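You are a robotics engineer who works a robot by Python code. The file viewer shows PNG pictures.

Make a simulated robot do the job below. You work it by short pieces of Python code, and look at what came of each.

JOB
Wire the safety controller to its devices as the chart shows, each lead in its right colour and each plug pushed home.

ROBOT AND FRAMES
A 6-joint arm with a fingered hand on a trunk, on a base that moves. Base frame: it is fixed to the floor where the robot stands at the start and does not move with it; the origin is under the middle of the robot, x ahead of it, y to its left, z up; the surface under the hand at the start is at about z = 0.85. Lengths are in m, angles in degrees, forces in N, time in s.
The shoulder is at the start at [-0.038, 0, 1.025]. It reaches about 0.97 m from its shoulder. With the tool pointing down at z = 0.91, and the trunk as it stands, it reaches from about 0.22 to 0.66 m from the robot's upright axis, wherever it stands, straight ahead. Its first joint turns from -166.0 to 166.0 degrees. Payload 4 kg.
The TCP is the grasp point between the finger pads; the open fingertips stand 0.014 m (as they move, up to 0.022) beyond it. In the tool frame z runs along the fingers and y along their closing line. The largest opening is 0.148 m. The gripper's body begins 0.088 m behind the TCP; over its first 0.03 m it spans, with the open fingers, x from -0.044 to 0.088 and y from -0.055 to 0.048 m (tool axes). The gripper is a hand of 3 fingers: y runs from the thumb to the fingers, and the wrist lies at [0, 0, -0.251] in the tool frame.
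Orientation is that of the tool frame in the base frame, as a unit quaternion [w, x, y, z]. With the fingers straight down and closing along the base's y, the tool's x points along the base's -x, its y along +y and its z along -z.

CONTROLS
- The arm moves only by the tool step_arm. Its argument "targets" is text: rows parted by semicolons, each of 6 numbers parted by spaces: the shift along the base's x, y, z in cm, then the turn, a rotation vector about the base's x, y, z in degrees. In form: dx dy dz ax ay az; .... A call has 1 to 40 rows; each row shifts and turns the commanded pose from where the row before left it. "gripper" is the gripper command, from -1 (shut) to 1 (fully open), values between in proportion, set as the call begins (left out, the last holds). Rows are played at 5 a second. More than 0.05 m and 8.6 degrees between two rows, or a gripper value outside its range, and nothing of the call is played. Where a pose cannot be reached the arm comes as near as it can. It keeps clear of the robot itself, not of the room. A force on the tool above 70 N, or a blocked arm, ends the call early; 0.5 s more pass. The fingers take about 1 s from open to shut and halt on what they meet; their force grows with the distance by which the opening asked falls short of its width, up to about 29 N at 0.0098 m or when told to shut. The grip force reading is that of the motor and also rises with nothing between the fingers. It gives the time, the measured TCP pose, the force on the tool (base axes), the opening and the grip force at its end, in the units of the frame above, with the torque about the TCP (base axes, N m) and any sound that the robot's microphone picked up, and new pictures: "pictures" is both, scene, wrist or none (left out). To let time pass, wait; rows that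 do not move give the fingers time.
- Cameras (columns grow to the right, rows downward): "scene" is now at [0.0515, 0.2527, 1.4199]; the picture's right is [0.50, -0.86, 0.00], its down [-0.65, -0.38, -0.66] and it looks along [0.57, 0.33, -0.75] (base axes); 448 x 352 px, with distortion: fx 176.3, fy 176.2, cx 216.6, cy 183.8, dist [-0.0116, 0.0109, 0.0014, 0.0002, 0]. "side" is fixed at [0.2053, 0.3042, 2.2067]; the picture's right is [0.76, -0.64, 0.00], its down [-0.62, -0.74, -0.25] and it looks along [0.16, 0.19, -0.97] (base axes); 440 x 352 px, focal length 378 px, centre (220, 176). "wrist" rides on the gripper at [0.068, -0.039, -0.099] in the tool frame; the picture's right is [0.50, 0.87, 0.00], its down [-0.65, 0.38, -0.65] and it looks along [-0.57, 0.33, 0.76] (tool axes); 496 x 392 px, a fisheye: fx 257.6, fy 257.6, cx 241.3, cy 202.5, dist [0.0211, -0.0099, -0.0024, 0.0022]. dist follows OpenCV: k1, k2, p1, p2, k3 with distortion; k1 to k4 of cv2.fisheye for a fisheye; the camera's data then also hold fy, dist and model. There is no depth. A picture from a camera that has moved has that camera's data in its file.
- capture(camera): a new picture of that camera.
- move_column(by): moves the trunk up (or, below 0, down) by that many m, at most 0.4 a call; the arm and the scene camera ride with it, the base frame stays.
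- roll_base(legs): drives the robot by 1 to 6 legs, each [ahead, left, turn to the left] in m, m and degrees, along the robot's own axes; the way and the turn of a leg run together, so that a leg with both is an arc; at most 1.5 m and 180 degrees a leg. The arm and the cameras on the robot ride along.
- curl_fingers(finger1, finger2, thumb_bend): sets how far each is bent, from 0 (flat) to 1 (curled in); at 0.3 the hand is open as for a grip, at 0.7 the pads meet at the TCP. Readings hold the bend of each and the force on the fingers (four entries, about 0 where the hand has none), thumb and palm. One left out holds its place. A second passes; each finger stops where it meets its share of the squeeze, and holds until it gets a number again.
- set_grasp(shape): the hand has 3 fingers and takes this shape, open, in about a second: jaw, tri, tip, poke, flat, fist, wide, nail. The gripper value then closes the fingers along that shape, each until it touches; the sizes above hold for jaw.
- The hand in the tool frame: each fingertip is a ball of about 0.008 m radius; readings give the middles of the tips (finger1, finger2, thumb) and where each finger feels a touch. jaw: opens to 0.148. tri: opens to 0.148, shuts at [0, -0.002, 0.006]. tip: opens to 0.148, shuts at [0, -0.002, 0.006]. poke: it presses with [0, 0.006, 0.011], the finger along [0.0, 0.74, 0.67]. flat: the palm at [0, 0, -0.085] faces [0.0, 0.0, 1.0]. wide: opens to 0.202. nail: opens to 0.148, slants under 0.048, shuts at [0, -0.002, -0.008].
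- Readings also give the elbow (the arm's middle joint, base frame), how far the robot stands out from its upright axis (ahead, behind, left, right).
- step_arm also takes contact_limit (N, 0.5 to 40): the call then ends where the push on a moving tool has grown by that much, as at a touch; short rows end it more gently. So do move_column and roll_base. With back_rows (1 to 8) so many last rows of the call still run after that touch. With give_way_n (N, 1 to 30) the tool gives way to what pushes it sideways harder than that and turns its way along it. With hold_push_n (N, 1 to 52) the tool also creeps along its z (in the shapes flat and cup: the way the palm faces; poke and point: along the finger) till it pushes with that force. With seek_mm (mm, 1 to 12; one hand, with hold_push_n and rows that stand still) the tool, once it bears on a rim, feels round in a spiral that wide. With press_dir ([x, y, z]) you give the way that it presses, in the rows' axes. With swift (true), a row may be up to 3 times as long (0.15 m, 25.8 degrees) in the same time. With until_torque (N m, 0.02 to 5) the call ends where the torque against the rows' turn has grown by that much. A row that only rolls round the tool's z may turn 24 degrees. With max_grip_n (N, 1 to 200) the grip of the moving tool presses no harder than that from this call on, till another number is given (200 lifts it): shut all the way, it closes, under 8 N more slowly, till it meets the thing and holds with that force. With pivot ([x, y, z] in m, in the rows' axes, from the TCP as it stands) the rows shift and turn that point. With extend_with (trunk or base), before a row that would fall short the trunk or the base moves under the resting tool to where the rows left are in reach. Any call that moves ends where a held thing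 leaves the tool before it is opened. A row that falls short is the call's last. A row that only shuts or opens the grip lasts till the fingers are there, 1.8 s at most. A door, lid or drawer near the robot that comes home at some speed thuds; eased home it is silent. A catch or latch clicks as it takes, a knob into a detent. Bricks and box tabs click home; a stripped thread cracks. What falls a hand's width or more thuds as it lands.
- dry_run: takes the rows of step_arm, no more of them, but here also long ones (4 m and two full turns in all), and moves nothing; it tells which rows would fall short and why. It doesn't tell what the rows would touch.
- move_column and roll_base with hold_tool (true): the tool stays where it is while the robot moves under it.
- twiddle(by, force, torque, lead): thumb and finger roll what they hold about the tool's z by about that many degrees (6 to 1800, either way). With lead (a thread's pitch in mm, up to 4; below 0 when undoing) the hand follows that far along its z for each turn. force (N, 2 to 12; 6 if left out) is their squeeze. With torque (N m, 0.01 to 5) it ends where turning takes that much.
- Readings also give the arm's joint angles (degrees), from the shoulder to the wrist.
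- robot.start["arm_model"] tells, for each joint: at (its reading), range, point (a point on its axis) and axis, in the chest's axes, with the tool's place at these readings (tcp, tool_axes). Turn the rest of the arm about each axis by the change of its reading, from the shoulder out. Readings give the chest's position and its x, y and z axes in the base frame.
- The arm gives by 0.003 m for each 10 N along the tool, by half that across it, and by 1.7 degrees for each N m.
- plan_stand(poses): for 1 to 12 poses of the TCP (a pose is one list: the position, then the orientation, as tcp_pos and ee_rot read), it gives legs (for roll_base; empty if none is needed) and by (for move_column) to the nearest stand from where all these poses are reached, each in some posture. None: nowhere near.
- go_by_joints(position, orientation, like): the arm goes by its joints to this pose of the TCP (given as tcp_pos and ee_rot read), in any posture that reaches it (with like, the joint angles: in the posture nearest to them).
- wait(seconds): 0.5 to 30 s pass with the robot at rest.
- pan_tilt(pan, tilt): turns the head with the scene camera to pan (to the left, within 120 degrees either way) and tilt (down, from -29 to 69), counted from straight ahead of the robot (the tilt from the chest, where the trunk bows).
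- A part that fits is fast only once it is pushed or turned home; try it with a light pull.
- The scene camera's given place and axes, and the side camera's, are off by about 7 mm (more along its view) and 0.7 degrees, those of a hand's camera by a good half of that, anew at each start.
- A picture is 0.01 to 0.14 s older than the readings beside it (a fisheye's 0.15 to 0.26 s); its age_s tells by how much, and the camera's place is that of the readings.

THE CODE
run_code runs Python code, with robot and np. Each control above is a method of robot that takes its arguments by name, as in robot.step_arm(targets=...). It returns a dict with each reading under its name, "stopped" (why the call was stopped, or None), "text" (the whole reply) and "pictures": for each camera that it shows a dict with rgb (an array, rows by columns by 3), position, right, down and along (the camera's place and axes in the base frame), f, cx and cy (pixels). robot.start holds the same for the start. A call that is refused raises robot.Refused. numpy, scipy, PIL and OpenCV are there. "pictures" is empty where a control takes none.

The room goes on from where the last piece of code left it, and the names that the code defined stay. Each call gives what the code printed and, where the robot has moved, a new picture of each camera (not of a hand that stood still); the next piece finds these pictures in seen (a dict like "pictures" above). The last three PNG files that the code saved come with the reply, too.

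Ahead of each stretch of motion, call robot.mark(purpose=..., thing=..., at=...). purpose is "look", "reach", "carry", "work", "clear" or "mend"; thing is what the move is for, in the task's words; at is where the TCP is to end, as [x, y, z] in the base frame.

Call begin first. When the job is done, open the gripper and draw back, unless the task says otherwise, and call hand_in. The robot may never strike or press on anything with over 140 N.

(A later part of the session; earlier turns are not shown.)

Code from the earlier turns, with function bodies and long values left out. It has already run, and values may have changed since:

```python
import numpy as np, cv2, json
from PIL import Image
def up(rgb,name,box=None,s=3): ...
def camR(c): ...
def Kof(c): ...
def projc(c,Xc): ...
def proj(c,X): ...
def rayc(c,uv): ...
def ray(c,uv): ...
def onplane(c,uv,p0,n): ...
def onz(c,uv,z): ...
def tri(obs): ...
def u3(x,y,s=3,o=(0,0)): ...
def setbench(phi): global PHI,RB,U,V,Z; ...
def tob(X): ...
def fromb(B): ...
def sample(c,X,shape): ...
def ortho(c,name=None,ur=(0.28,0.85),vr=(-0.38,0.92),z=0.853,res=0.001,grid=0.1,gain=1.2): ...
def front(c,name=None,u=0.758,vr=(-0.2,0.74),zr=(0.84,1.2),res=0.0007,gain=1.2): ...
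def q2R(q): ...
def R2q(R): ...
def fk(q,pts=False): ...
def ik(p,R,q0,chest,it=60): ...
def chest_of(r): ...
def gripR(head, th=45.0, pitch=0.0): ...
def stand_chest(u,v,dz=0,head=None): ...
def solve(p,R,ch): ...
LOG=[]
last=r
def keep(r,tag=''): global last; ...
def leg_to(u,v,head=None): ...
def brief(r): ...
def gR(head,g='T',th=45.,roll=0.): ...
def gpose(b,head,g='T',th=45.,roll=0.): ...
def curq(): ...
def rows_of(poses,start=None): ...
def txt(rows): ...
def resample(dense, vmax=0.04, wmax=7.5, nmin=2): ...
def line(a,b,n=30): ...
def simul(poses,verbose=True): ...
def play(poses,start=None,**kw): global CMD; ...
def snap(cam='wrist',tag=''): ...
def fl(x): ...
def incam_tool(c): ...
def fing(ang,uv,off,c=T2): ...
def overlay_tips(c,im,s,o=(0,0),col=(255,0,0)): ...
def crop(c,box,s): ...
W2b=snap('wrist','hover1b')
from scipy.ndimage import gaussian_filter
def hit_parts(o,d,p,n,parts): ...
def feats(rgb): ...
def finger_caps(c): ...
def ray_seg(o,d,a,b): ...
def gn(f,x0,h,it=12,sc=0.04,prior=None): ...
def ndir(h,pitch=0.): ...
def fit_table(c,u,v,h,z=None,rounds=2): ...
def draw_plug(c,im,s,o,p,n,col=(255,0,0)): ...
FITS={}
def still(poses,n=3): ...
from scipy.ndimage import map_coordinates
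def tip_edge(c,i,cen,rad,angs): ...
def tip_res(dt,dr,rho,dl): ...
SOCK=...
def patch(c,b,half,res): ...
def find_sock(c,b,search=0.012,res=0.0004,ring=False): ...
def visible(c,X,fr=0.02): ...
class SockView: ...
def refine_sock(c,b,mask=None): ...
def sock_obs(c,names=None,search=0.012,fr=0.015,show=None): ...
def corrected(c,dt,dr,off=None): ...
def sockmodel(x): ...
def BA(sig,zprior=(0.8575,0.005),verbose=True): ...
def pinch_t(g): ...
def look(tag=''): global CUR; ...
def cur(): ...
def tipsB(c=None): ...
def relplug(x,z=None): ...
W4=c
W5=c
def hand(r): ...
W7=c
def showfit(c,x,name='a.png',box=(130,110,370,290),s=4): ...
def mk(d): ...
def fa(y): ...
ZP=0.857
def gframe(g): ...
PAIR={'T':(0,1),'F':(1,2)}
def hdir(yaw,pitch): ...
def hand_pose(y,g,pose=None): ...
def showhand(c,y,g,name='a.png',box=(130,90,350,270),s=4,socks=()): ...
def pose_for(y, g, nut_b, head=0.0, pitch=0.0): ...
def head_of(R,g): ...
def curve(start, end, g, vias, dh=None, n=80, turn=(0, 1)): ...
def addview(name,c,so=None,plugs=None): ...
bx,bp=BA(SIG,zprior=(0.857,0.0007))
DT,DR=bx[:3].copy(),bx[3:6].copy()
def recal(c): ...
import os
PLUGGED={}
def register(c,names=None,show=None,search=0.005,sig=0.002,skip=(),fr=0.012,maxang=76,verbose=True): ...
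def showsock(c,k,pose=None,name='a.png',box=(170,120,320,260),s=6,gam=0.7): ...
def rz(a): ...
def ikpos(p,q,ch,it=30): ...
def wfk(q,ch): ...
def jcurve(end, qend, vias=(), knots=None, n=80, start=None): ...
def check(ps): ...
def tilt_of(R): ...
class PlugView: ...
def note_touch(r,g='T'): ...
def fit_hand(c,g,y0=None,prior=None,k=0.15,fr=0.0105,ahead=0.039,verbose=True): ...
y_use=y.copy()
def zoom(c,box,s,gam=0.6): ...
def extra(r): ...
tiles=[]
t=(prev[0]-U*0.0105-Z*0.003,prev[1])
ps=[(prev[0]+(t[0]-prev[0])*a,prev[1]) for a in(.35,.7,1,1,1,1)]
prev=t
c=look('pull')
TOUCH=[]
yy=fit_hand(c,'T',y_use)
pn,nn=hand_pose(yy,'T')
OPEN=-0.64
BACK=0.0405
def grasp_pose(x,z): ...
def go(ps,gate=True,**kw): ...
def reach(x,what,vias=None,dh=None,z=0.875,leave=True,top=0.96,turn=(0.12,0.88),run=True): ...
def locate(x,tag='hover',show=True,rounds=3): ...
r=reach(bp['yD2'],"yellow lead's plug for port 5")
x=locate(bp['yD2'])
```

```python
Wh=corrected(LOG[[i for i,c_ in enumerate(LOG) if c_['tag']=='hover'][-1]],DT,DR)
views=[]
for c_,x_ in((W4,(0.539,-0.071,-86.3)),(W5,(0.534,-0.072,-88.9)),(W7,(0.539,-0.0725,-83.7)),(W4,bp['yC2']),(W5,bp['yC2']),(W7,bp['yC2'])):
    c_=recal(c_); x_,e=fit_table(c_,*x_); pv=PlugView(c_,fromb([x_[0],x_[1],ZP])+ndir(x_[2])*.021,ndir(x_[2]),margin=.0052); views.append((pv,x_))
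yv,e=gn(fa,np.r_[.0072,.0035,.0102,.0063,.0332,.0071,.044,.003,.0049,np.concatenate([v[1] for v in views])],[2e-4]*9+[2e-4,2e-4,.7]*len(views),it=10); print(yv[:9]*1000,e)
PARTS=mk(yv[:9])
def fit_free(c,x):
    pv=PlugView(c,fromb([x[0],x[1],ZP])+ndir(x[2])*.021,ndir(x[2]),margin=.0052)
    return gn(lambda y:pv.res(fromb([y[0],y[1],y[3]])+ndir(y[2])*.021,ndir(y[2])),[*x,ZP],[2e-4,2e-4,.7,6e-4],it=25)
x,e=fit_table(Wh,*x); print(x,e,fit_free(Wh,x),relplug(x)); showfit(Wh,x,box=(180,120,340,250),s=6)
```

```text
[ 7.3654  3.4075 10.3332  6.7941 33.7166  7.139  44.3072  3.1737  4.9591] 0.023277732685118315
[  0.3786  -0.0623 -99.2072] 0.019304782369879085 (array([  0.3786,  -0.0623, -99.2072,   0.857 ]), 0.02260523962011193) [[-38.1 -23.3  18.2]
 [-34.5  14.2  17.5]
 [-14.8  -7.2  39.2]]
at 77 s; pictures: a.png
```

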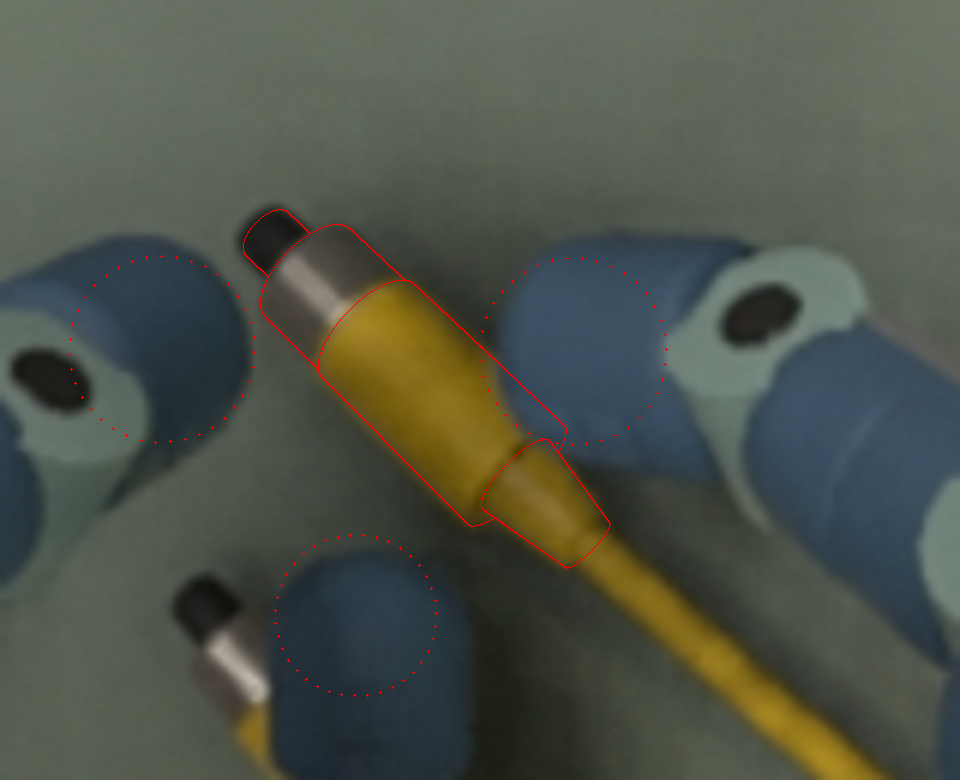

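```python
NL=0.0078
YDEF=np.array([.0425,.002,-.007,0,0])
def pinch(x,zpress=0.8552,curl=0.76):
    global TOUCH
    p,R=cur(); end=grasp_pose(x,zpress); h=p[2]-end[0][2]
    ps=[((end[0]+(p-end[0])*a)*[1,1,0]+Z*(end[0][2]+h*b),line((p,R),end,11)[int(round(10*(1-a)))][1]) for a,b in((.4,.9),(0,.68),(0,.4),(0,.15),(0,0),(0,0))]
    r=play(ps); f0=r['finger forces'][:2]
    r=keep(robot.curl_fingers(finger1=curl,finger2=curl)); print('  pressed',f0,'stop',r['stopped']); hand(r); TOUCH=[]
    return r
def held(r): return min(r['finger forces'][:2])>2 and np.linalg.norm(np.subtract(*r['fingertips'][:2]))>0.0155
def carry(k,what,vias=(),dh=None,dist=0.025,top=0.95,turn=(0.1,0.9),run=True,y=None,vmax=0.035):
    p,R=cur(); b=tob(p); end=pose_for(YDEF if y is None else y,'T',SOCK[k]+[-dist-NL,0,0.001]); e=tob(end[0])
    v=[b+[0,0,0.03]]+list(vias)+[e+[-0.04,0,max(0.008,min(0.03,top-e[2]))]]
    ps=still(resample(curve((p,R),end,'T',v,dh=dh,turn=turn),vmax=vmax,wmax=7),4)
    if not run: return ps
    robot.mark(purpose="carry",thing=what,at=fl(end[0]))
    r=go(ps); hand(r); note_touch(r); return r
def aim(k,y0=None,show=True,search=0.006,sig=0.002):
    c=look('aim '+k); register(c,search=search,sig=sig); y=fit_hand(c,'T',y0)
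    pn,nn=hand_pose(y,'T'); print('  tip-socket',((tob(pn+nn*NL)-SOCK[k])*1e3).round(1),'dir',tob(nn).round(3))
    if show: showhand(c,y,'T','a.png',box=(150,95,310,235),s=4,socks=[SOCK[k]])
    return y
r=pinch(x); assert held(r)
r=carry('p5',"yellow lead's plug for port 5",vias=[(0.43,0.03,0.95),(0.55,0.21,0.965)])
y=aim('p5')
```

```text
t 78.6 stop None tcpB [ 0.3805 -0.0432  0.8674] F [0.5 0.1 7.4] J [-8.1, 13.6, 133.3, -56.4, 56.1, -25.2]
  off [-0.9  1.8  1.2] mm [ 0.11 -0.15 -0.04] deg
  pressed [4.3, 3.1] stop None
open 0.0113 grip 4.6 bend [0.7, 0.7, 0.63] ff [4.6, 4.7, 0.1, 0.1, 0.1, 0.1] tips [[0.01, 0.0023, 0.0041], [-0.0092, 0.0046, 0.0044], [0.0008, -0.0202, 0.0059]] touch [[0.0042, 0.0046, 0.0057], [-0.0038, 0.0041, 0.0058], None] tq [0.0, -0.01, 0.04]
rows 23 endJ [-27.  22. 105. -88.  22. -76.] margin [130.  88.  14.  76.  51.  96.] min|J6| 22 err 0.0000 wrist umax 0.502
t 84.3 stop None tcpB [0.6802 0.296  0.9233] F [-0.1 -0.3 -1. ] J [-26.7, 21.9, 104.6, -88.0, 22.2, -76.5]
  off [1.  0.4 0.5] mm [-0.21 -0.1   0.17] deg
open 0.0113 grip 4.1 bend [0.7, 0.7, 0.63] ff [4.1, 4.4, 0.0, 0.1, 0.0, 0.0] tips [[0.01, 0.0023, 0.0041], [-0.0092, 0.0046, 0.0044], [0.0008, -0.0202, 0.0059]] touch [[0.0041, 0.0044, 0.0069], [-0.0042, 0.0041, 0.006], None] tq [0.02, 0.01, 0.02]
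  panel shift [-1.7  2.   0.6] {'p5': 0.1, 'p6': 0.2, 'gateB': 0.5, 'send': 0.1}
  in hand: nut [39.7  2.4 -6.5] yaw,pitch [3.2 1.7] ahead of touch 38.1 axis off touch [ 0.2 -0.1] tip [46.8  2.8 -6.3] e 0.020
  tip-socket [-26.1   2.6   2.7] dir [0.998 0.059 0.032]
at 84 s; pictures: scene, wrist, side, a.png
```

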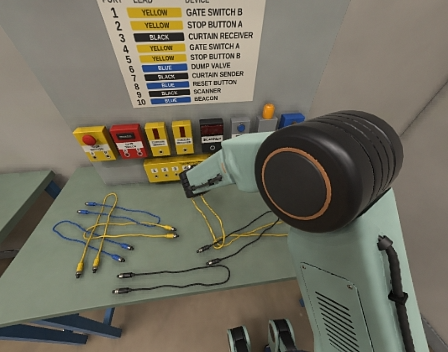

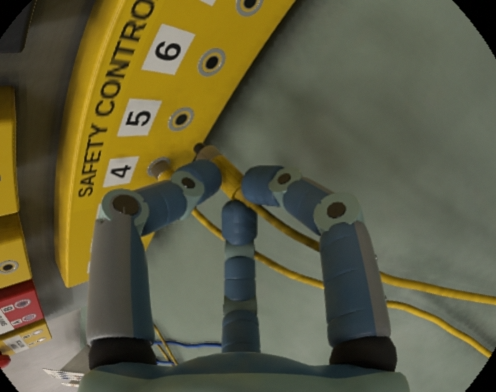

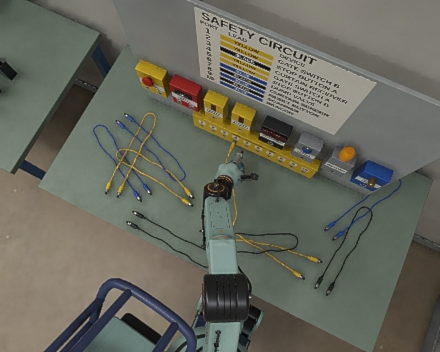

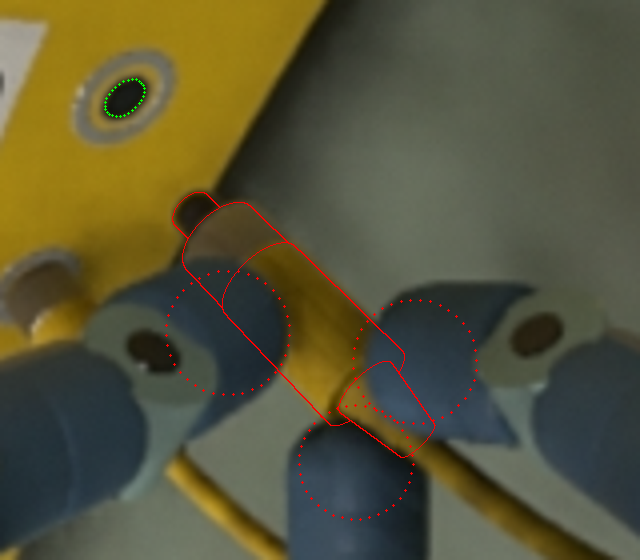

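```python
def firm(curl=0.75):
    global TOUCH
    r=keep(robot.curl_fingers(finger1=curl,finger2=curl)); hand(r); TOUCH=[]; note_touch(r); return r
def offer(k,y,what):
    # nose to the mouth of the hole, then a look
    global PREV
    robot.mark(purpose="work",thing=what,at=fl(pose_for(y,'T',SOCK[k])[0]))
    a=pose_for(y,'T',SOCK[k]+[-0.006-NL,0,0]); b=pose_for(y,'T',SOCK[k]+[-0.0015-NL,0,0])
    ps=still(resample(line(cur(),a,10)+[b],vmax=0.006,wmax=2.5),3)
    r=go(ps); note_touch(r); c=look('offer '+k); register(c,skip=[k])
    pn,nn=hand_pose(y,'T'); d=tob(pn+nn*NL)-SOCK[k]; print('  tip-socket',(d*1e3).round(1),'F',tob(r['mean force']).round(1))
    im=np.hstack([showsock(c,k,(pn,nn),None,box=(170,118,260,208),s=6),zoom(c,(176,124,230,178),10)]); Image.fromarray(im).save('a.png')
    return d
r=firm(); r=keep(robot.wait(seconds=0.5)); note_touch(r); y=aim('p5',y,show=False)
if min(r['finger forces'][:2])>6: d=offer('p5',y,'yellow plug into port 5')
```

```text
open 0.0083 grip 8.0 bend [0.71, 0.71, 0.63] ff [7.6, 7.9, 0.0, 0.0, 0.0, 0.1] tips [[0.0089, 0.0005, 0.0046], [-0.0094, 0.0013, 0.0033], [0.0008, -0.0202, 0.0059]] touch [[0.0036, 0.001, 0.0052], [-0.0042, 0.0011, 0.0048], None] tq [-0.03, 0.02, 0.02]
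  panel shift [-1.6  2.   0.6] {'p5': 0.1, 'p6': 0.2, 'gateB': 0.4, 'send': 0.1}
  in hand: nut [42.4  3.4 -6.2] yaw,pitch [ 4.8 -1.4] ahead of touch 39.9 axis off touch [-0.3 -0.8] tip [49.6  4.  -6.4] e 0.026
  tip-socket [-23.4   3.8   2.6] dir [ 0.996  0.088 -0.023]
rows 8 endJ [-27.  26. 100. -86.  26. -75.] margin [137.  92.  43.  76.  89.  96.] min|J6| 23 err 0.0000 wrist umax 0.520
t 88.0 stop None tcpB [0.7011 0.2956 0.9194] F [-1.3 -0.3 -1.1] J [-27.1, 25.4, 99.9, -86.5, 26.1, -73.9]
  off [ 0.2 -2.  -0.5] mm [ 0.25 -0.06 -0.2 ] deg
  panel shift [-0.7  2.9 -0. ] {'p6': 0.2, 'p7': 0.1, 'send': 0.3}
  tip-socket [-2.1 -1.1 -0.3] F [-0.3  0.2 -0.1]
at 89 s; pictures: scene, wrist, side, a.png
```

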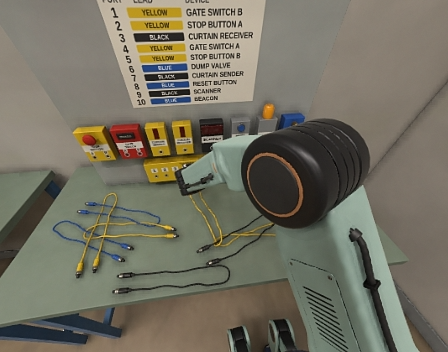

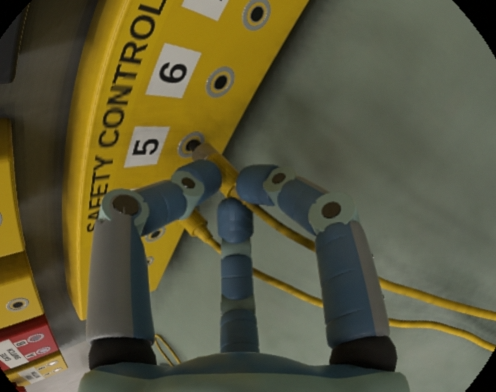

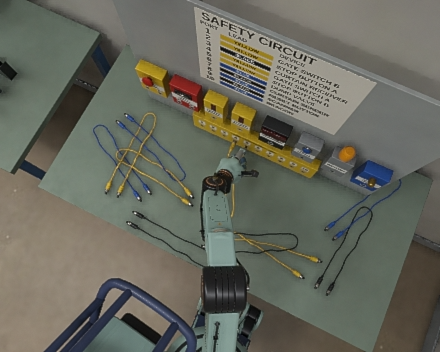

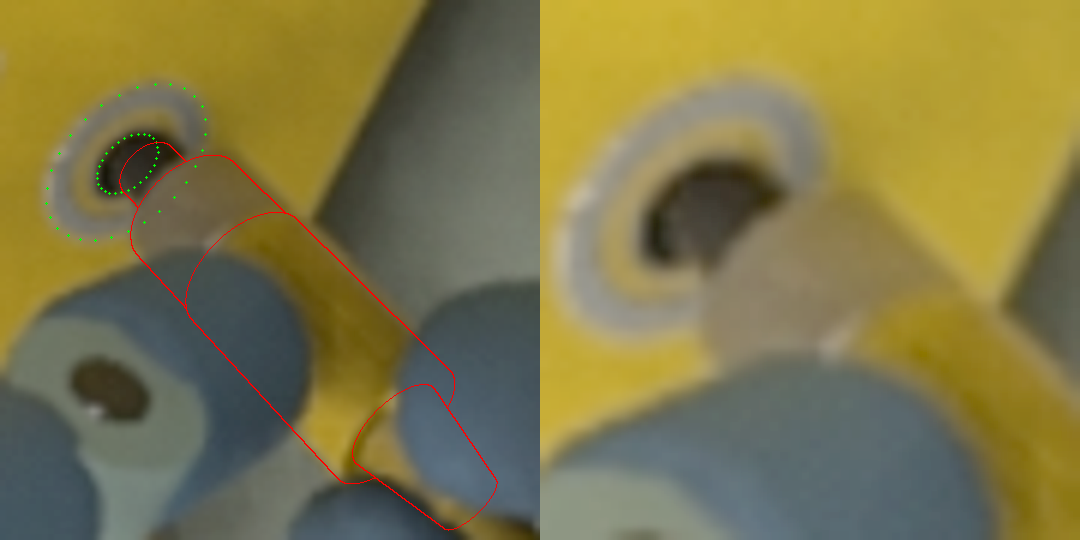

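```python
def push(k,y,d,bias=(0.0001,0.0001)):
    global PREV
    p,R=cur(); p0=p+fromb([-d[0],-d[1]+bias[0],-d[2]+bias[1]])   # nose at the face, on the hole's axis
    at=lambda s:(p0+U*s+Z*0.17*max(0,s-0.005),R)
    first=[(p0+U*min(d[0]+0.0003,-0.0005),R)]+[at(s) for s in(0.001,0.0035,0.006,0.006,0.006)]
    r=play(first); F=-tob(r['mean force'])[0]; print('  entry force %.1f'%F,tob(r['mean force']).round(1),r['finger forces'][:2]); PREV=first[-1]; s=0.006
    if r['stopped'] or F>7.0 or not held(r): print('  NOT ENTERING'); return False
    return drive(k,y,at,s)
def drive(k,y,at,s,goal=0.0205):
    global PREV,AT
    AT=(at,s); snapd=False
    for it in range(4):
        ss=list(np.linspace(s,goal,max(2,int(round((goal-s)/0.003))+1))[1:]); ps=[at(a) for a in ss]+[at(goal)]*2
        r=play(ps,start=PREV); PREV=ps[-1]; s=goal; AT=(at,s); F=-tob(r['ft_force'])[0]; print('  push %.1f N'%F,r.get('heard'),r['finger forces'][:2])
        if r['stopped'] or not held(r): print('  TROUBLE',r['stopped']); return False
        if 'snap' in str(r.get('heard')): snapd=True; break
        if F>17.5: break
        goal=s+0.0025
    if not snapd: print('  NO SNAP'); return False
    back=F/1400+0.0025; t=(PREV[0]-U*back-Z*0.17*(s-0.005),PREV[1]); ps=[(PREV[0]+(t[0]-PREV[0])*a,t[1]) for a in(.35,.7,1,1,1)]
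    r=play(ps,start=PREV); PREV=t; Fp=tob(r['ft_force'])[0]*.5+tob(r['mean force'])[0]*.5
    c=look('pull '+k); register(c,skip=[k]); pn,nn=hand_pose(y,'T'); print('  pull %.1f N'%Fp,r.get('heard'),'nut-socket by the hand',((tob(pn)-SOCK[k])*1e3).round(1))
    showsock(c,k,None,'a.png',box=(170,118,270,218),s=4)
    return Fp>1.5 and held(r)
ok=push('p5',y,d); print(ok)
```

```text
t 93.2 stop None tcpB [0.708  0.2969 0.9194] F [-8.1 -0.1 -1. ] J [-26.9, 26.1, 98.3, -84.3, 26.0, -76.5]
  off [-1.3 -1.7 -0.1] mm [-0.03  0.17  0.11] deg
  entry force 7.8 [-7.8 -0.1 -0.6] [9.4, 9.9]
  NOT ENTERING
False
at 93 s; pictures: scene, wrist, side
```

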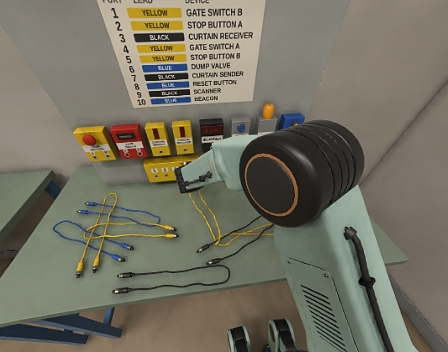

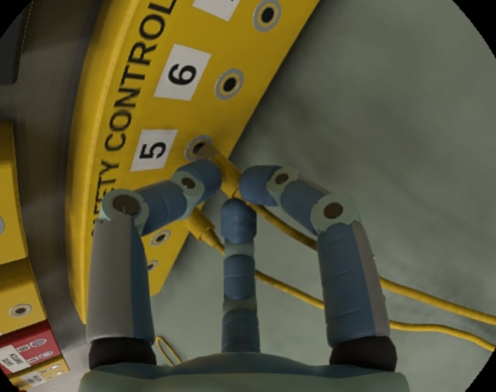

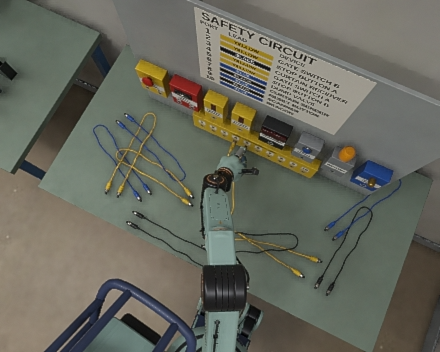

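```python
c=look('chk'); register(c,skip=['p5']); note_touch(last); 
ref=[c_ for c_ in LOG if c_['tag']=='in3'][-1]
Image.fromarray(np.hstack([zoom(c,(176,124,226,174),12),zoom(ref,(176,124,226,174),12)])).save('a.png')
pn,nn=hand_pose(y,'T'); print(((tob(pn+nn*NL)-SOCK['p5'])*1e3).round(1))
```

```text
panel shift [-0.6  2.3 -1. ] {'p6': 0.0, 'p7': 0.3, 'send': 0.3}
[4.1 0.7 0.7]
at 96 s; pictures: a.png
```

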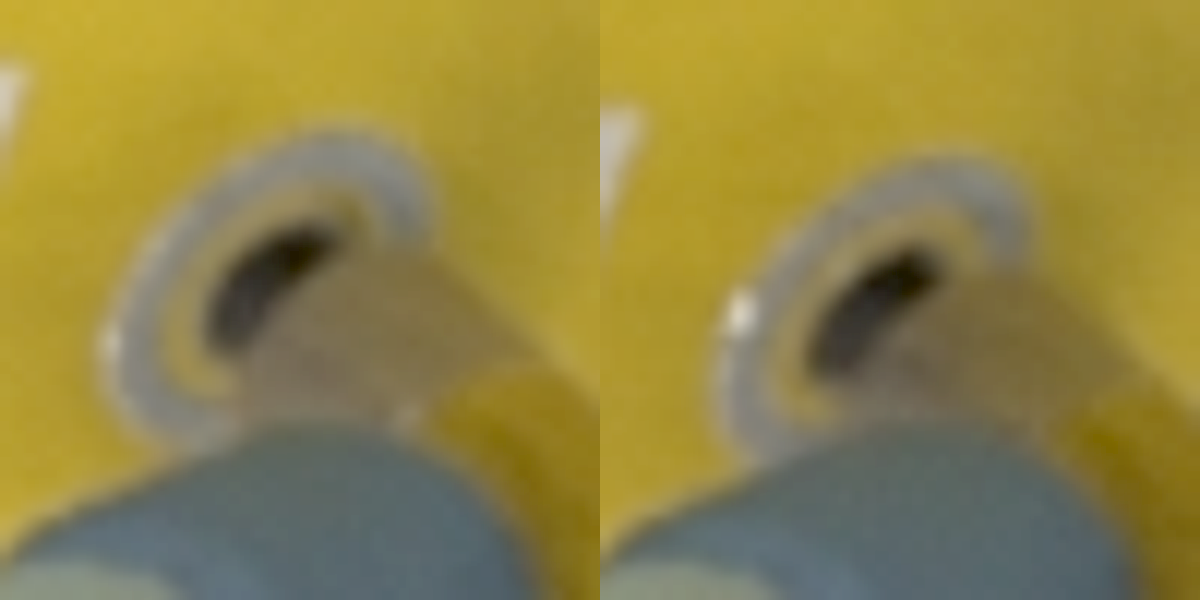

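```python
p0=PREV[0]-U*0.006-Z*0.17*0.001; R0=PREV[1]
at=lambda s:(p0+U*s+Z*0.17*max(0,s-0.005),R0)
ok=drive('p5',y,at,0.006,goal=0.0175); print(ok)
```

```text
t 97.2 stop None tcpB [0.7131 0.296  0.9217] F [-19.3  -0.2   0.1] J [-26.4, 26.8, 96.4, -81.3, 25.7, -80.0]
  off [-7.7 -2.6  0.2] mm [-0.14  0.36  0.06] deg
  push 19.3 N None [13.9, 14.6]
  NO SNAP
False
at 97 s; pictures: scene, wrist, side
```

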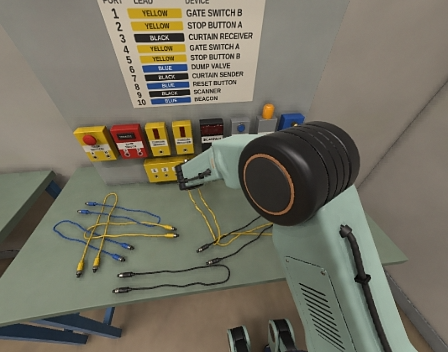

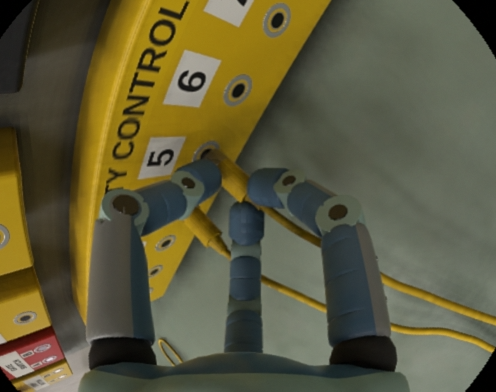

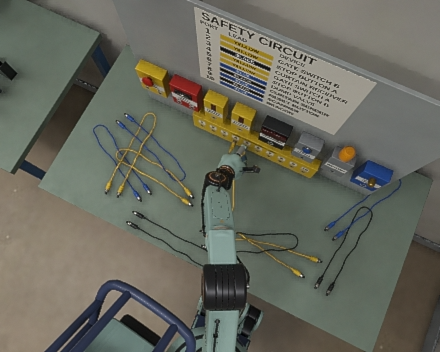

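```python
hand(last); c=look('chk2'); register(c,skip=['p5'])
def fit_insock(c,k,x0=(-0.003,0,0)):
    # plug with its nose in the hole: gap at the nut, yaw, pitch
    def pose(x): n=ndir(x[1],x[2]); return fromb(SOCK[k])+n*x[0],n
    x=np.array(x0,float)
    for mg in(0.005,0.004):
        pv=PlugView(c,*pose(x),margin=mg,fr=0.0105,xr=(-0.04,-0.004)); x,e=gn(lambda x:pv.res(*pose(x)),x,[2e-4,.7,1.2],it=15)
    return x,e,pose(x)
x_,e,po=fit_insock(c,'p5'); print(x_,e)
ref=corrected([c_ for c_ in LOG if c_['tag']=='in5'][-1],DT,DR)
Image.fromarray(np.hstack([showsock(c,'p5',po,None,box=(180,125,280,225),s=6),zoom(ref,(180,125,280,225),6)])).save('a.png')
t=np.array(last['touch'][:2]).mean(0); print('touch mid - socket',(tob(c['tcp']+c['R']@t)-SOCK['p5'])*1e3)
```

```text
open 0.0142 grip 14.8 bend [0.68, 0.69, 0.63] ff [13.9, 14.6, 0.1, 0.1, 0.0, 0.0] tips [[0.0097, 0.0064, 0.0049], [-0.008, 0.0085, 0.0053], [0.0008, -0.0202, 0.0059]] touch [[0.0057, 0.0069, 0.0075], [-0.0039, 0.0069, 0.0068], None] tq [-0.05, 0.22, -0.04]
  panel shift [-1.3  3.3 -0.2] {'p3': 0.6, 'p6': 0.1, 'p7': 0.4, 'send': 0.3}
[-0.0046  0.5201  3.4129] 0.024631933435591172
touch mid - socket [-40.0976  -0.3199  -2.1216]
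at 97 s; pictures: a.png
```

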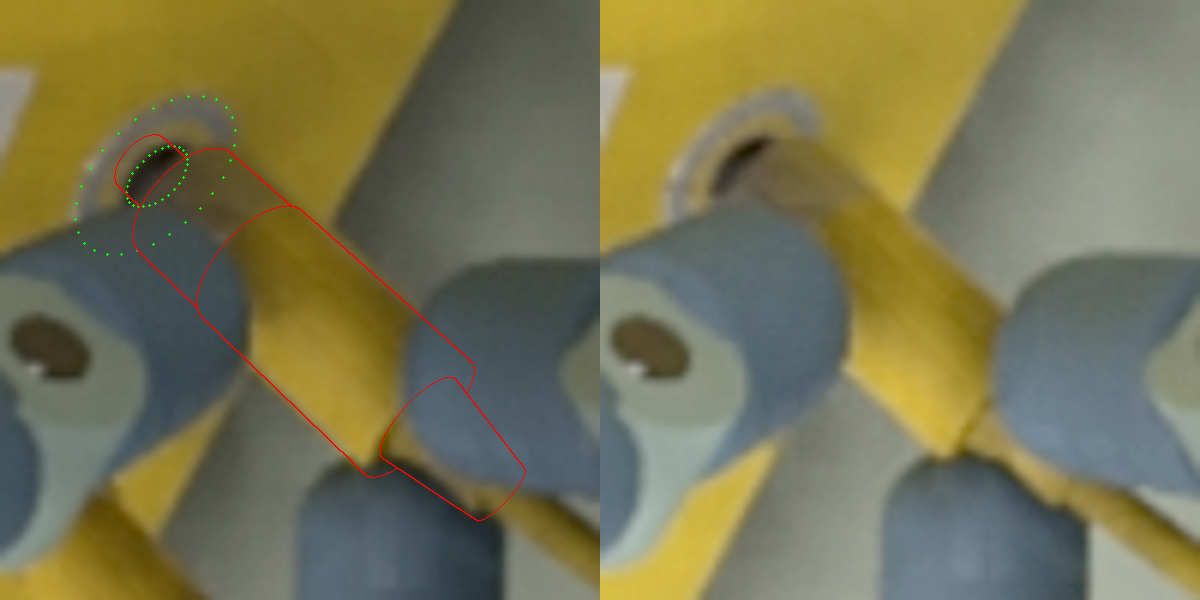

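```python
t=(PREV[0]+Z*0.0025+U*0.0005,PREV[1]); r=play([t]*3,start=PREV); PREV=t; print(tob(r['mean force']).round(1),extra(r)); hand(r)
c=look('chk3'); register(c,skip=['p5']); x_,e,po=fit_insock(c,'p5'); print(x_,e); showsock(c,'p5',po,'a.png',box=(180,125,280,225),s=5)
t_=np.array(last['touch'][:2]).mean(0); print('touch mid - socket',(tob(c['tcp']+c['R']@t_)-SOCK['p5'])*1e3)
```

```text
t 97.9 stop None tcpB [0.717  0.2981 0.9254] F [-15.   -0.3  -0.2] J [-26.4, 26.8, 95.9, -80.3, 25.7, -81.0]
  off [-4.3 -0.5  1.4] mm [-0.07  0.34 -0.08] deg
[-14.6  -0.1   0.5] {'heard': 'snap'}
open 0.0136 grip 13.0 bend [0.69, 0.69, 0.63] ff [12.8, 13.1, 0.1, 0.0, 0.0, 0.0] tips [[0.0098, 0.0063, 0.0051], [-0.0083, 0.0068, 0.0036], [0.0008, -0.0202, 0.0059]] touch [[0.0061, 0.006, 0.0074], [-0.0035, 0.0069, 0.0078], None] tq [-0.08, 0.17, 0.0]
  panel shift [-1.   2.4  0.9] {'p3': 0.5, 'p6': 0.0, 'p7': 0.2, 'send': 0.1}
[-0.0004 -0.383   0.636 ] 0.022462592523680505
touch mid - socket [-36.473   -0.7683  -0.0313]
at 98 s; pictures: scene, wrist, side, a.png
```

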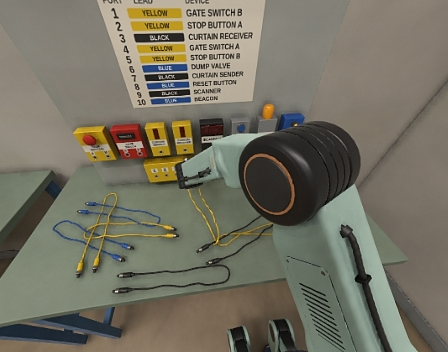

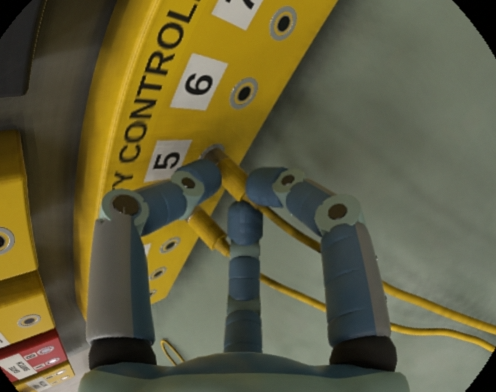

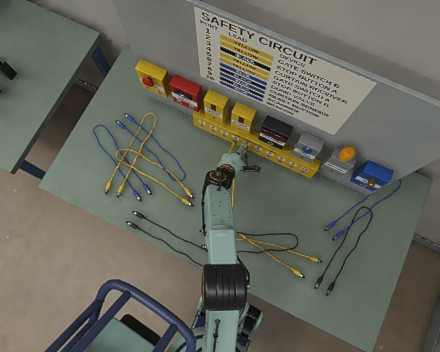

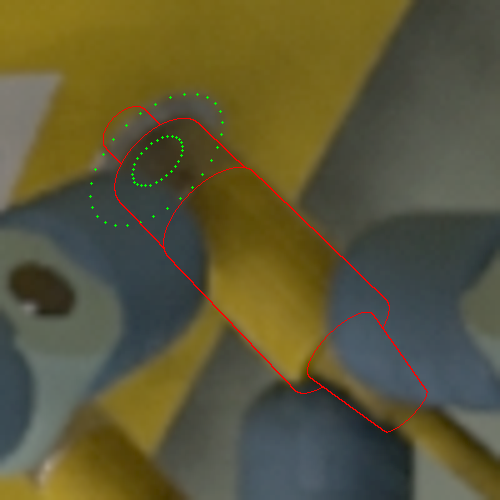

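```python
def pull(k,F,rise):
    global PREV
    back=F/1500+0.0028; t=(PREV[0]-U*back-Z*rise,PREV[1]); ps=[(PREV[0]+(t[0]-PREV[0])*a,t[1]) for a in(.35,.7,1,1,1)]
    r=play(ps,start=PREV); PREV=t; Fp=tob(r['ft_force'])[0]*.5+tob(r['mean force'])[0]*.5
    c=look('pull '+k); register(c,skip=[k]); x_,e,po=fit_insock(c,k,(-0.001,0,0)); print('  pull %.1f N'%Fp,r.get('heard'),'gap %.1f mm'%(-x_[0]*1e3),'yaw,pitch',x_[1:].round(1),'e %.3f'%e)
    showsock(c,k,po,'a.png',box=(170,118,270,218),s=4)
    return Fp>1.5 and x_[0]>-0.0015
def drive(k,y,at,s,goal=0.0175):
    global PREV,AT
    snapd=False
    for it in range(4):
        ss=list(np.linspace(s,goal,max(2,int(round((goal-s)/0.0025))+1))[1:]); ps=[at(a) for a in ss]+[at(goal)]*2
        r=play(ps,start=PREV); PREV=ps[-1]; s=goal; AT=(at,s); F=-tob(r['ft_force'])[0]; print('  push %.1f N'%F,r.get('heard'),r['finger forces'][:2])
        if r['stopped'] or not held(r): print('  TROUBLE',r['stopped']); return False
        if 'snap' in str(r.get('heard')): snapd=True; break
        if F>18.5: break
        goal=s+0.0025
    if not snapd:
        c=look('nosnap'); register(c,skip=[k]); x_,e,po=fit_insock(c,k); print('  NO SNAP',x_,e); showsock(c,k,po,'a.png',box=(170,118,270,218),s=5); return False
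    return pull(k,F,at(s)[0][2]-at(0)[0][2])
def push(k,y,d,bias=(0.0001,0.0001)):
    global PREV,AT
    p,R=cur(); p0=p+fromb([-d[0],-d[1]+bias[0],-d[2]+bias[1]])
    at=lambda s:(p0+U*s+Z*0.25*max(0,s-0.001),R)
    first=[(p0+U*min(d[0]+0.0003,-0.0005),R)]+[at(s) for s in(0.001,0.0035,0.006,0.006,0.006)]
    r=play(first); F=-tob(r['mean force'])[0]; PREV=first[-1]; AT=(at,0.006)
    c=look('entry'); register(c,skip=[k],verbose=False); x_,e,po=fit_insock(c,k,(-0.006,0,0)); print('  entry force',tob(r['mean force']).round(1),r['finger forces'][:2],'gap %.1f'%(-x_[0]*1e3),x_[1:].round(1),'e %.3f'%e)
    if r['stopped'] or x_[0]<-0.0068 or not held(r):
        print('  NOT ENTERING'); Image.fromarray(np.hstack([showsock(c,k,po,None,box=(170,118,260,208),s=6),zoom(c,(176,124,230,178),10)])).save('a.png'); return False
    return drive(k,y,at,0.006)
ok=pull('p5',14.8,0.0046); print(ok)
if ok: PLUGGED['p5']='yD'
cc=corrected([c_ for c_ in LOG if c_['tag']=='chk'][-1],DT,DR); register(cc,skip=['p5']); print('p5 at 7.8 N:',fit_insock(cc,'p5',(-.006,0,0))[:2])
def allik(pose,ch=None):
    ch=ch or chest_of(last); q,e,m=solve(pose[0],pose[1],ch); q=np.radians(q); q,e=ik(*pose,q,ch); q=np.degrees(q); w=lambda a:(a+180)%360-180
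    if q[4]<0: q[3:]=[w(q[3]+180),-q[4],w(q[5]+180)]
    return q.round(),round(e,4)
for k in('yB1','yB2','kC1','kC2','bC1','bC2'): print(k,*allik(grasp_pose(bp[k],0.857)),tob(grasp_pose(bp[k],.857)[0]-0.251*grasp_pose(bp[k],.857)[1][:,2]))
for k in('p1','p2','p3','p6','p7','p8','p9','p10'): print(k,*allik(pose_for(YDEF,'T',SOCK[k]+[-.07,0,.02])),*allik(pose_for(YDEF,'T',SOCK[k]+[.005,0,0])))
```

```text
t 99.0 stop None tcpB [0.7107 0.2955 0.921 ] F [3.6 0.1 0.7] J [-26.7, 26.2, 98.1, -84.7, 25.8, -76.3]
  off [ 2.1 -3.2  1.6] mm [-0.05 -0.01  0.04] deg
  panel shift [-1.3  2.9  1. ] {'p6': 0.1, 'p7': 0.3, 'send': 0.5}
  pull 3.7 N None gap 0.2 mm yaw,pitch [ 0.2 -1.4] e 0.040
True
  panel shift [-0.6  2.3 -0.9] {'p6': 0.0, 'p7': 0.3, 'send': 0.4}
p5 at 7.8 N: (array([-0.0046, -2.941 ,  4.8853]), 0.025750975048452654)
yB1 [-44.  71.  20. -23. 123. -24.] 0.0324 [0.6027 0.5926 1.0455]
yB2 [-49.  59.  45. -31. 108. -29.] 0.0 [0.5144 0.6011 1.0455]
kC1 [ 23.  43.  74.  -7.  97. -14.] 0.0 [ 0.6311 -0.1545  1.0455]
kC2 [ 27.  45.  69.  -9.  99. -18.] 0.0 [ 0.6294 -0.198   1.0455]
bC1 [ 20.  65.  27.   8. 122.   7.] 0.0695 [ 0.8048 -0.1842  1.0455]
bC2 [ 24.  64.  29.   7. 121.   4.] 0.064 [ 0.785  -0.224   1.0455]
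p1 [-45.  31.  88. -70.  39. -85.] 0.0 [-40.  40.  73. -63.  37. -97.] 0.0
p2 [-42.  27.  95. -74.  35. -82.] 0.0 [-37.  36.  80. -67.  33. -94.] 0.0
p3 [-38.  23. 101. -79.  32. -79.] 0.0 [-33.  32.  87. -71.  29. -91.] 0.0
p6 [-24.  14. 115. -96.  20. -70.] 0.0 [-20.  24. 101. -86.  17. -82.] 0.0
p7 [ -18.   12.  118. -105.   16.  -64.] 0.0 [-15.  22. 104. -93.  13. -78.] 0.0
p8 [ -12.   10.  120. -118.   12.  -55.] 0.0 [ -10.   20.  106. -102.    9.  -71.] 0.0
p9 [  -6.    9.  122. -141.    8.  -35.] 0.0 [  -5.   20.  107. -123.    5.  -54.] 0.0
p10 [  1.   9. 122. 176.   7.   4.] 0.0 [  1.  19. 108. 172.   3.   7.] 0.0
at 99 s; pictures: scene, wrist, side, a.png
```

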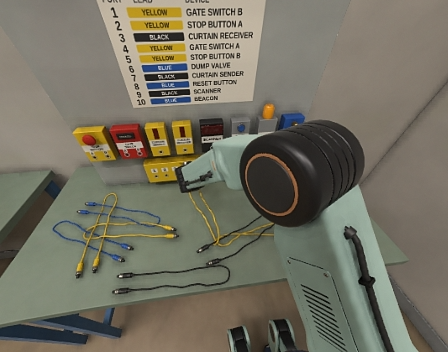

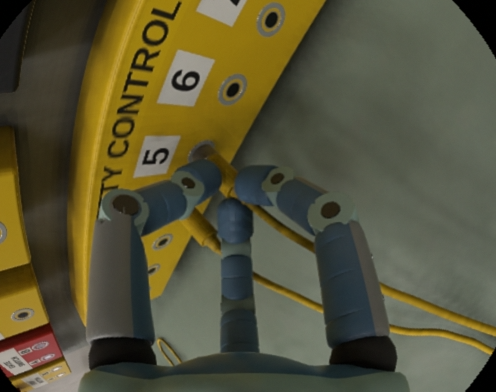

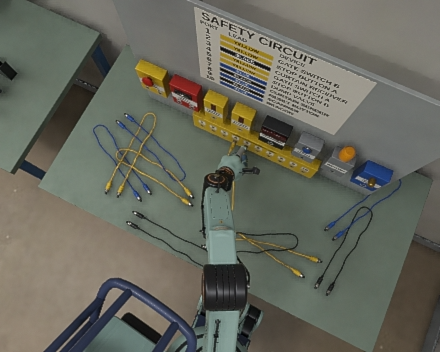

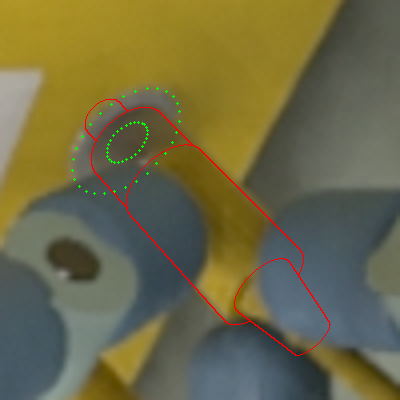

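```python
x0=bp['yB2']+[0.002,0.003,0]
ps=reach(x0,'',run=False,top=0.945,turn=(0.1,0.95)); Q,mg,e=simul(ps)
print(np.array([[*tob(p[0]),*tob(p[0]-.251*p[1][:,2])] for p in ps[::3]]).round(3))
r=reach(x0,"yellow lead's plug for port 1",top=0.945,turn=(0.1,0.95)); x=locate(x0)
```

```text
rows 22 endJ [-49.  59.  43. -31. 110. -30.] margin [110.  59.  40.  80.   3.  92.] min|J6| 26 err 0.0000 wrist umax 0.529
[[0.71  0.298 0.922 0.529 0.312 1.094]
 [0.666 0.298 0.962 0.49  0.341 1.135]
 [0.607 0.325 0.96  0.456 0.425 1.135]
 [0.544 0.376 0.957 0.436 0.52  1.132]
 [0.5   0.42  0.95  0.448 0.59  1.126]
 [0.492 0.428 0.927 0.5   0.606 1.104]
 [0.492 0.428 0.886 0.516 0.604 1.064]
 [0.492 0.428 0.886 0.516 0.604 1.064]]
rows 22 endJ [-49.  59.  43. -31. 110. -30.] margin [110.  59.  40.  80.   3.  92.] min|J6| 26 err 0.0000 wrist umax 0.529
t 103.7 stop None tcpB [0.4909 0.4283 0.8828] F [-1.2 -0.1 -1.2] J [-49.3, 59.4, 42.9, -30.8, 110.4, -30.3]
  off [-1.1  0.1 -3.2] mm [-0.12  0.29  0.13] deg
  plug [  0.49     0.4096 -98.6734] e 0.023 tips rel [[-44.3, -19.6, 14.0], [-43.6, 17.0, 14.4]]
at 104 s; pictures: scene, wrist, side, a.png
```

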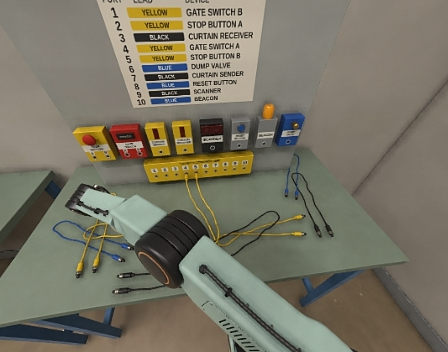

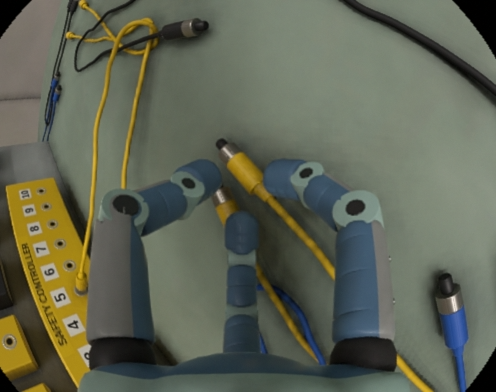

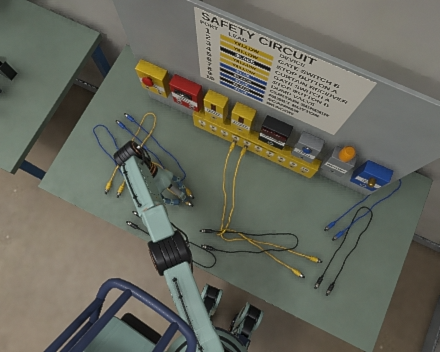

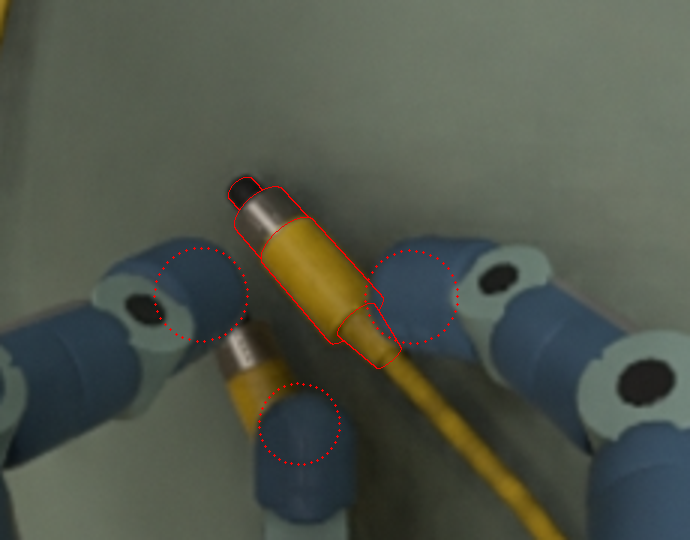

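```python
def ready(k,r,what):
    global TOUCH
    if min(r['finger forces'][:2])<6.3:
        r=firm(); r=keep(robot.wait(seconds=0.5)); note_touch(r)
    y=aim(k)
    return y,r
r=pinch(x,curl=0.73); assert held(r)
r=carry('p1',"yellow lead's plug for port 1",vias=[(0.53,0.44,0.935)],top=0.94,turn=(0.03,0.88))
y,r=ready('p1',r,''); Image.open('a.png').save('b.png')
if min(r['finger forces'][:2])>6: d=offer('p1',y,'yellow plug into port 1')
```

```text
t 105.0 stop None tcpB [0.4922 0.4246 0.8691] F [-0.5  0.9  5.5] J [-48.8, 60.1, 43.7, -30.5, 108.9, -29.5]
  off [-0.4 -2.3  2.9] mm [0.01 0.18 0.43] deg
  pressed [2.6, 2.7] stop None
open 0.0121 grip 3.7 bend [0.68, 0.68, 0.63] ff [4.4, 4.0, 0.0, 0.0, 0.0, 0.1] tips [[0.0093, 0.0044, 0.0072], [-0.0104, 0.0049, 0.0067], [0.0008, -0.0202, 0.0059]] touch [[0.0036, 0.0045, 0.0093], [-0.0038, 0.0045, 0.0097], None] tq [0.02, 0.0, -0.05]
rows 21 endJ [-42.  36.  81. -68.  37. -89.] margin [110.  59.  44.  95.   7.  83.] min|J6| 37 err 0.0000 wrist umax 0.514
t 111.2 stop None tcpB [0.6779 0.4716 0.921 ] F [-0.1 -0.3 -0.7] J [-42.5, 36.2, 80.9, -67.9, 37.4, -88.5]
  off [-1.3  0.5 -0.3] mm [ 0.42  0.27 -0.5 ] deg
open 0.0129 grip 3.7 bend [0.68, 0.68, 0.63] ff [3.3, 3.1, 0.0, 0.0, 0.0, 0.1] tips [[0.0104, 0.0049, 0.0075], [-0.0098, 0.0039, 0.0081], [0.0008, -0.0202, 0.0059]] touch [[0.0043, 0.0051, 0.0105], [-0.0045, 0.0059, 0.0095], None] tq [-0.03, 0.0, -0.02]
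open 0.0106 grip 4.7 bend [0.69, 0.69, 0.63] ff [5.0, 4.8, 0.0, 0.0, 0.0, 0.0] tips [[0.0082, 0.0024, 0.0051], [-0.0095, 0.0018, 0.0059], [0.0008, -0.0202, 0.0059]] touch [[0.0045, 0.0017, 0.0083], [-0.0037, 0.0035, 0.0078], None] tq [-0.01, 0.0, 0.01]
  panel shift [ 0.4  2.1 -0.1] {'p1': 0.2, 'p2': 0.4, 'stopA': 0.8, 'stopB': 0.6}
  in hand: nut [37.1 -9.9  5.5] yaw,pitch [-15.4  20.4] ahead of touch 33.3 axis off touch [-0.6 -0.1] tip [ 43.6 -11.7   8. ] e 0.030
  tip-socket [-34.3 -12.6  14.9] dir [ 0.901 -0.263  0.344]
at 113 s; pictures: scene, wrist, side, a.png, b.png
```

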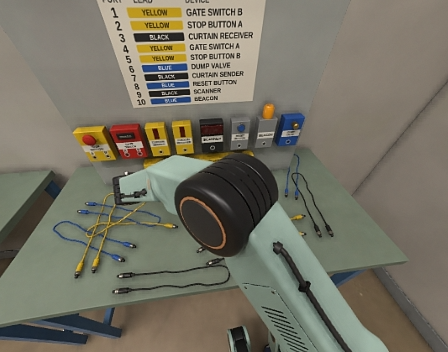

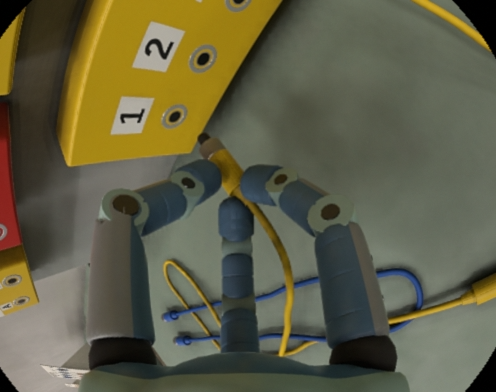

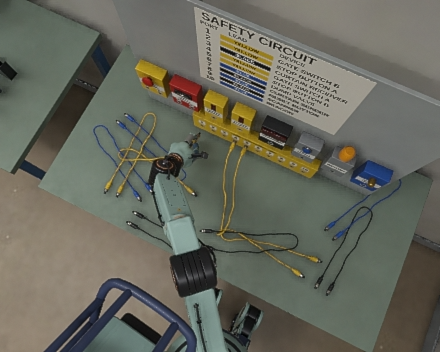

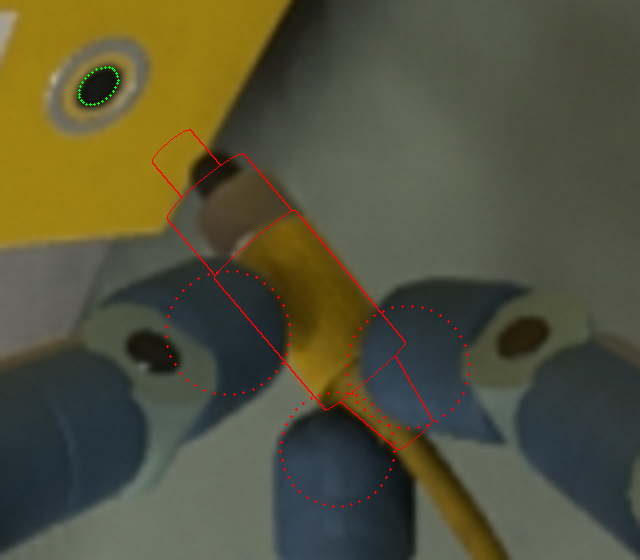

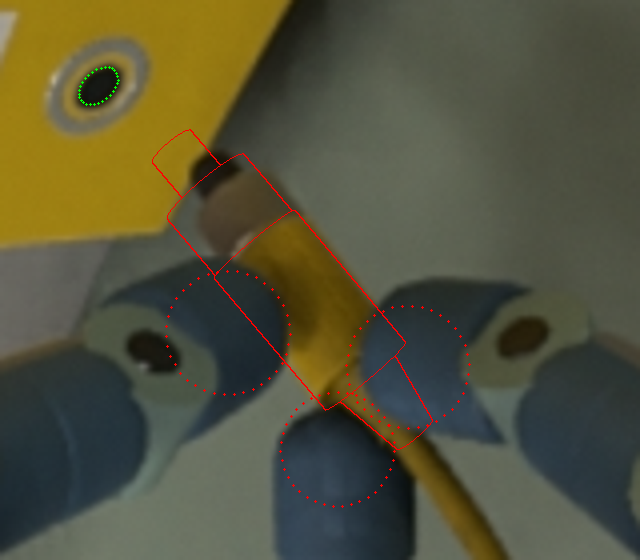

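```python
def fit_hand(c,g='T',y0=None,prior=None,k=0.15,fr=0.0105,ahead=0.039,verbose=True):
    G=gframe(g); mid=G.T@(np.mean(TOUCH,0) if TOUCH else c['tips'][list(PAIR[g])].mean(0)+G[:,2]*-0.0017)
    pose=lambda y:(c['tcp']+c['R']@G@y[:3],c['R']@G@hdir(y[3],y[4]))
    def pri(y):
        d=hdir(y[3],y[4]); at=y[:3]+d*(mid[0]-y[0])/d[0]-mid
        r=[at[1]/0.001,at[2]/0.001]+([y[3]/6,y[4]/5] if prior is None else [(y[3]-prior[0])/prior[1],(y[4]-prior[2])/prior[3]])
        return np.repeat(np.array(r)*k/5,25)
    if y0 is None:
        # coarse: the nose is the dark blob, the nut behind it is lighter
        g_=gaussian_filter(np.log(c['rgb'].astype(float).max(-1)+10),1.0); best=None
        for yaw in np.arange(-25,25.1,1.):
            for ah in np.arange(ahead-0.007,ahead+0.0051,0.0007):
                y=np.r_[mid+hdir(yaw,0)*ah,yaw,0]; p,n=pose(y); v=p-c['position']; v/=np.linalg.norm(v); s=np.cross(n,v); s/=np.linalg.norm(s); t=np.cross(v,s); t*=np.sign(t@n)
                m=p+n*0.0068+t*0.0008; uv=proj(c,[m,m+s*.0018,m-s*.0018,m+t*.0055,m+s*.0062,m-s*.0062,m-t*.007,m-t*.008+s*.003]); a=map_coordinates(g_,[uv[:,1],uv[:,0]],order=1)
                sc=np.minimum(a[3:]-a[:3].mean(),0.8).mean()-0.0004*yaw*yaw
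                if best is None or sc>best[0]: best=(sc,y)
        y=best[1]
    else: y=np.array(y0,float)
    for mg in(0.005,0.004,0.004):
        pv=PlugView(c,*pose(y),margin=mg,fr=fr)
        y,e=gn(lambda y:np.r_[pv.res(*pose(y)),pri(y)],y,[2e-4,2e-4,3e-4,.7,1.],it=15)
    d=hdir(y[3],y[4]); at=y[:3]+d*(mid[0]-y[0])/d[0]-mid
    if verbose: print('  in hand: nut',(y[:3]*1e3).round(1),'yaw,pitch',y[3:].round(1),'ahead of touch %.1f'%((y[0]-mid[0])*1e3),'axis off touch',(at[1:]*1e3).round(1),'tip',((y[:3]+d*NL)*1e3).round(1),'e %.3f'%e)
    return y
r=firm(0.77); r=keep(robot.wait(seconds=0.5)); note_touch(r); y=aim('p1'); os.remove('b.png')
```

```text
open 0.0088 grip 8.0 bend [0.7, 0.7, 0.63] ff [8.0, 7.8, 0.0, 0.0, 0.0, 0.0] tips [[0.009, 0.0006, 0.0057], [-0.0099, -0.0003, 0.0048], [0.0008, -0.0202, 0.0059]] touch [[0.0034, 0.0014, 0.0067], [-0.0045, 0.0009, 0.0062], None] tq [0.01, 0.0, -0.02]
  panel shift [ 0.3  2.1 -0.1] {'p1': 0.3, 'p2': 0.5, 'stopA': 0.9, 'stopB': 0.6}
  in hand: nut [42.  -2.1 -6.5] yaw,pitch [-4.1 -0.3] ahead of touch 38.4 axis off touch [ 0.3 -1. ] tip [49.7 -2.6 -6.5] e 0.022
  tip-socket [-28.6  -3.3   0.3] dir [ 0.996 -0.084 -0.009]
at 114 s; pictures: scene, wrist, side, a.png
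```

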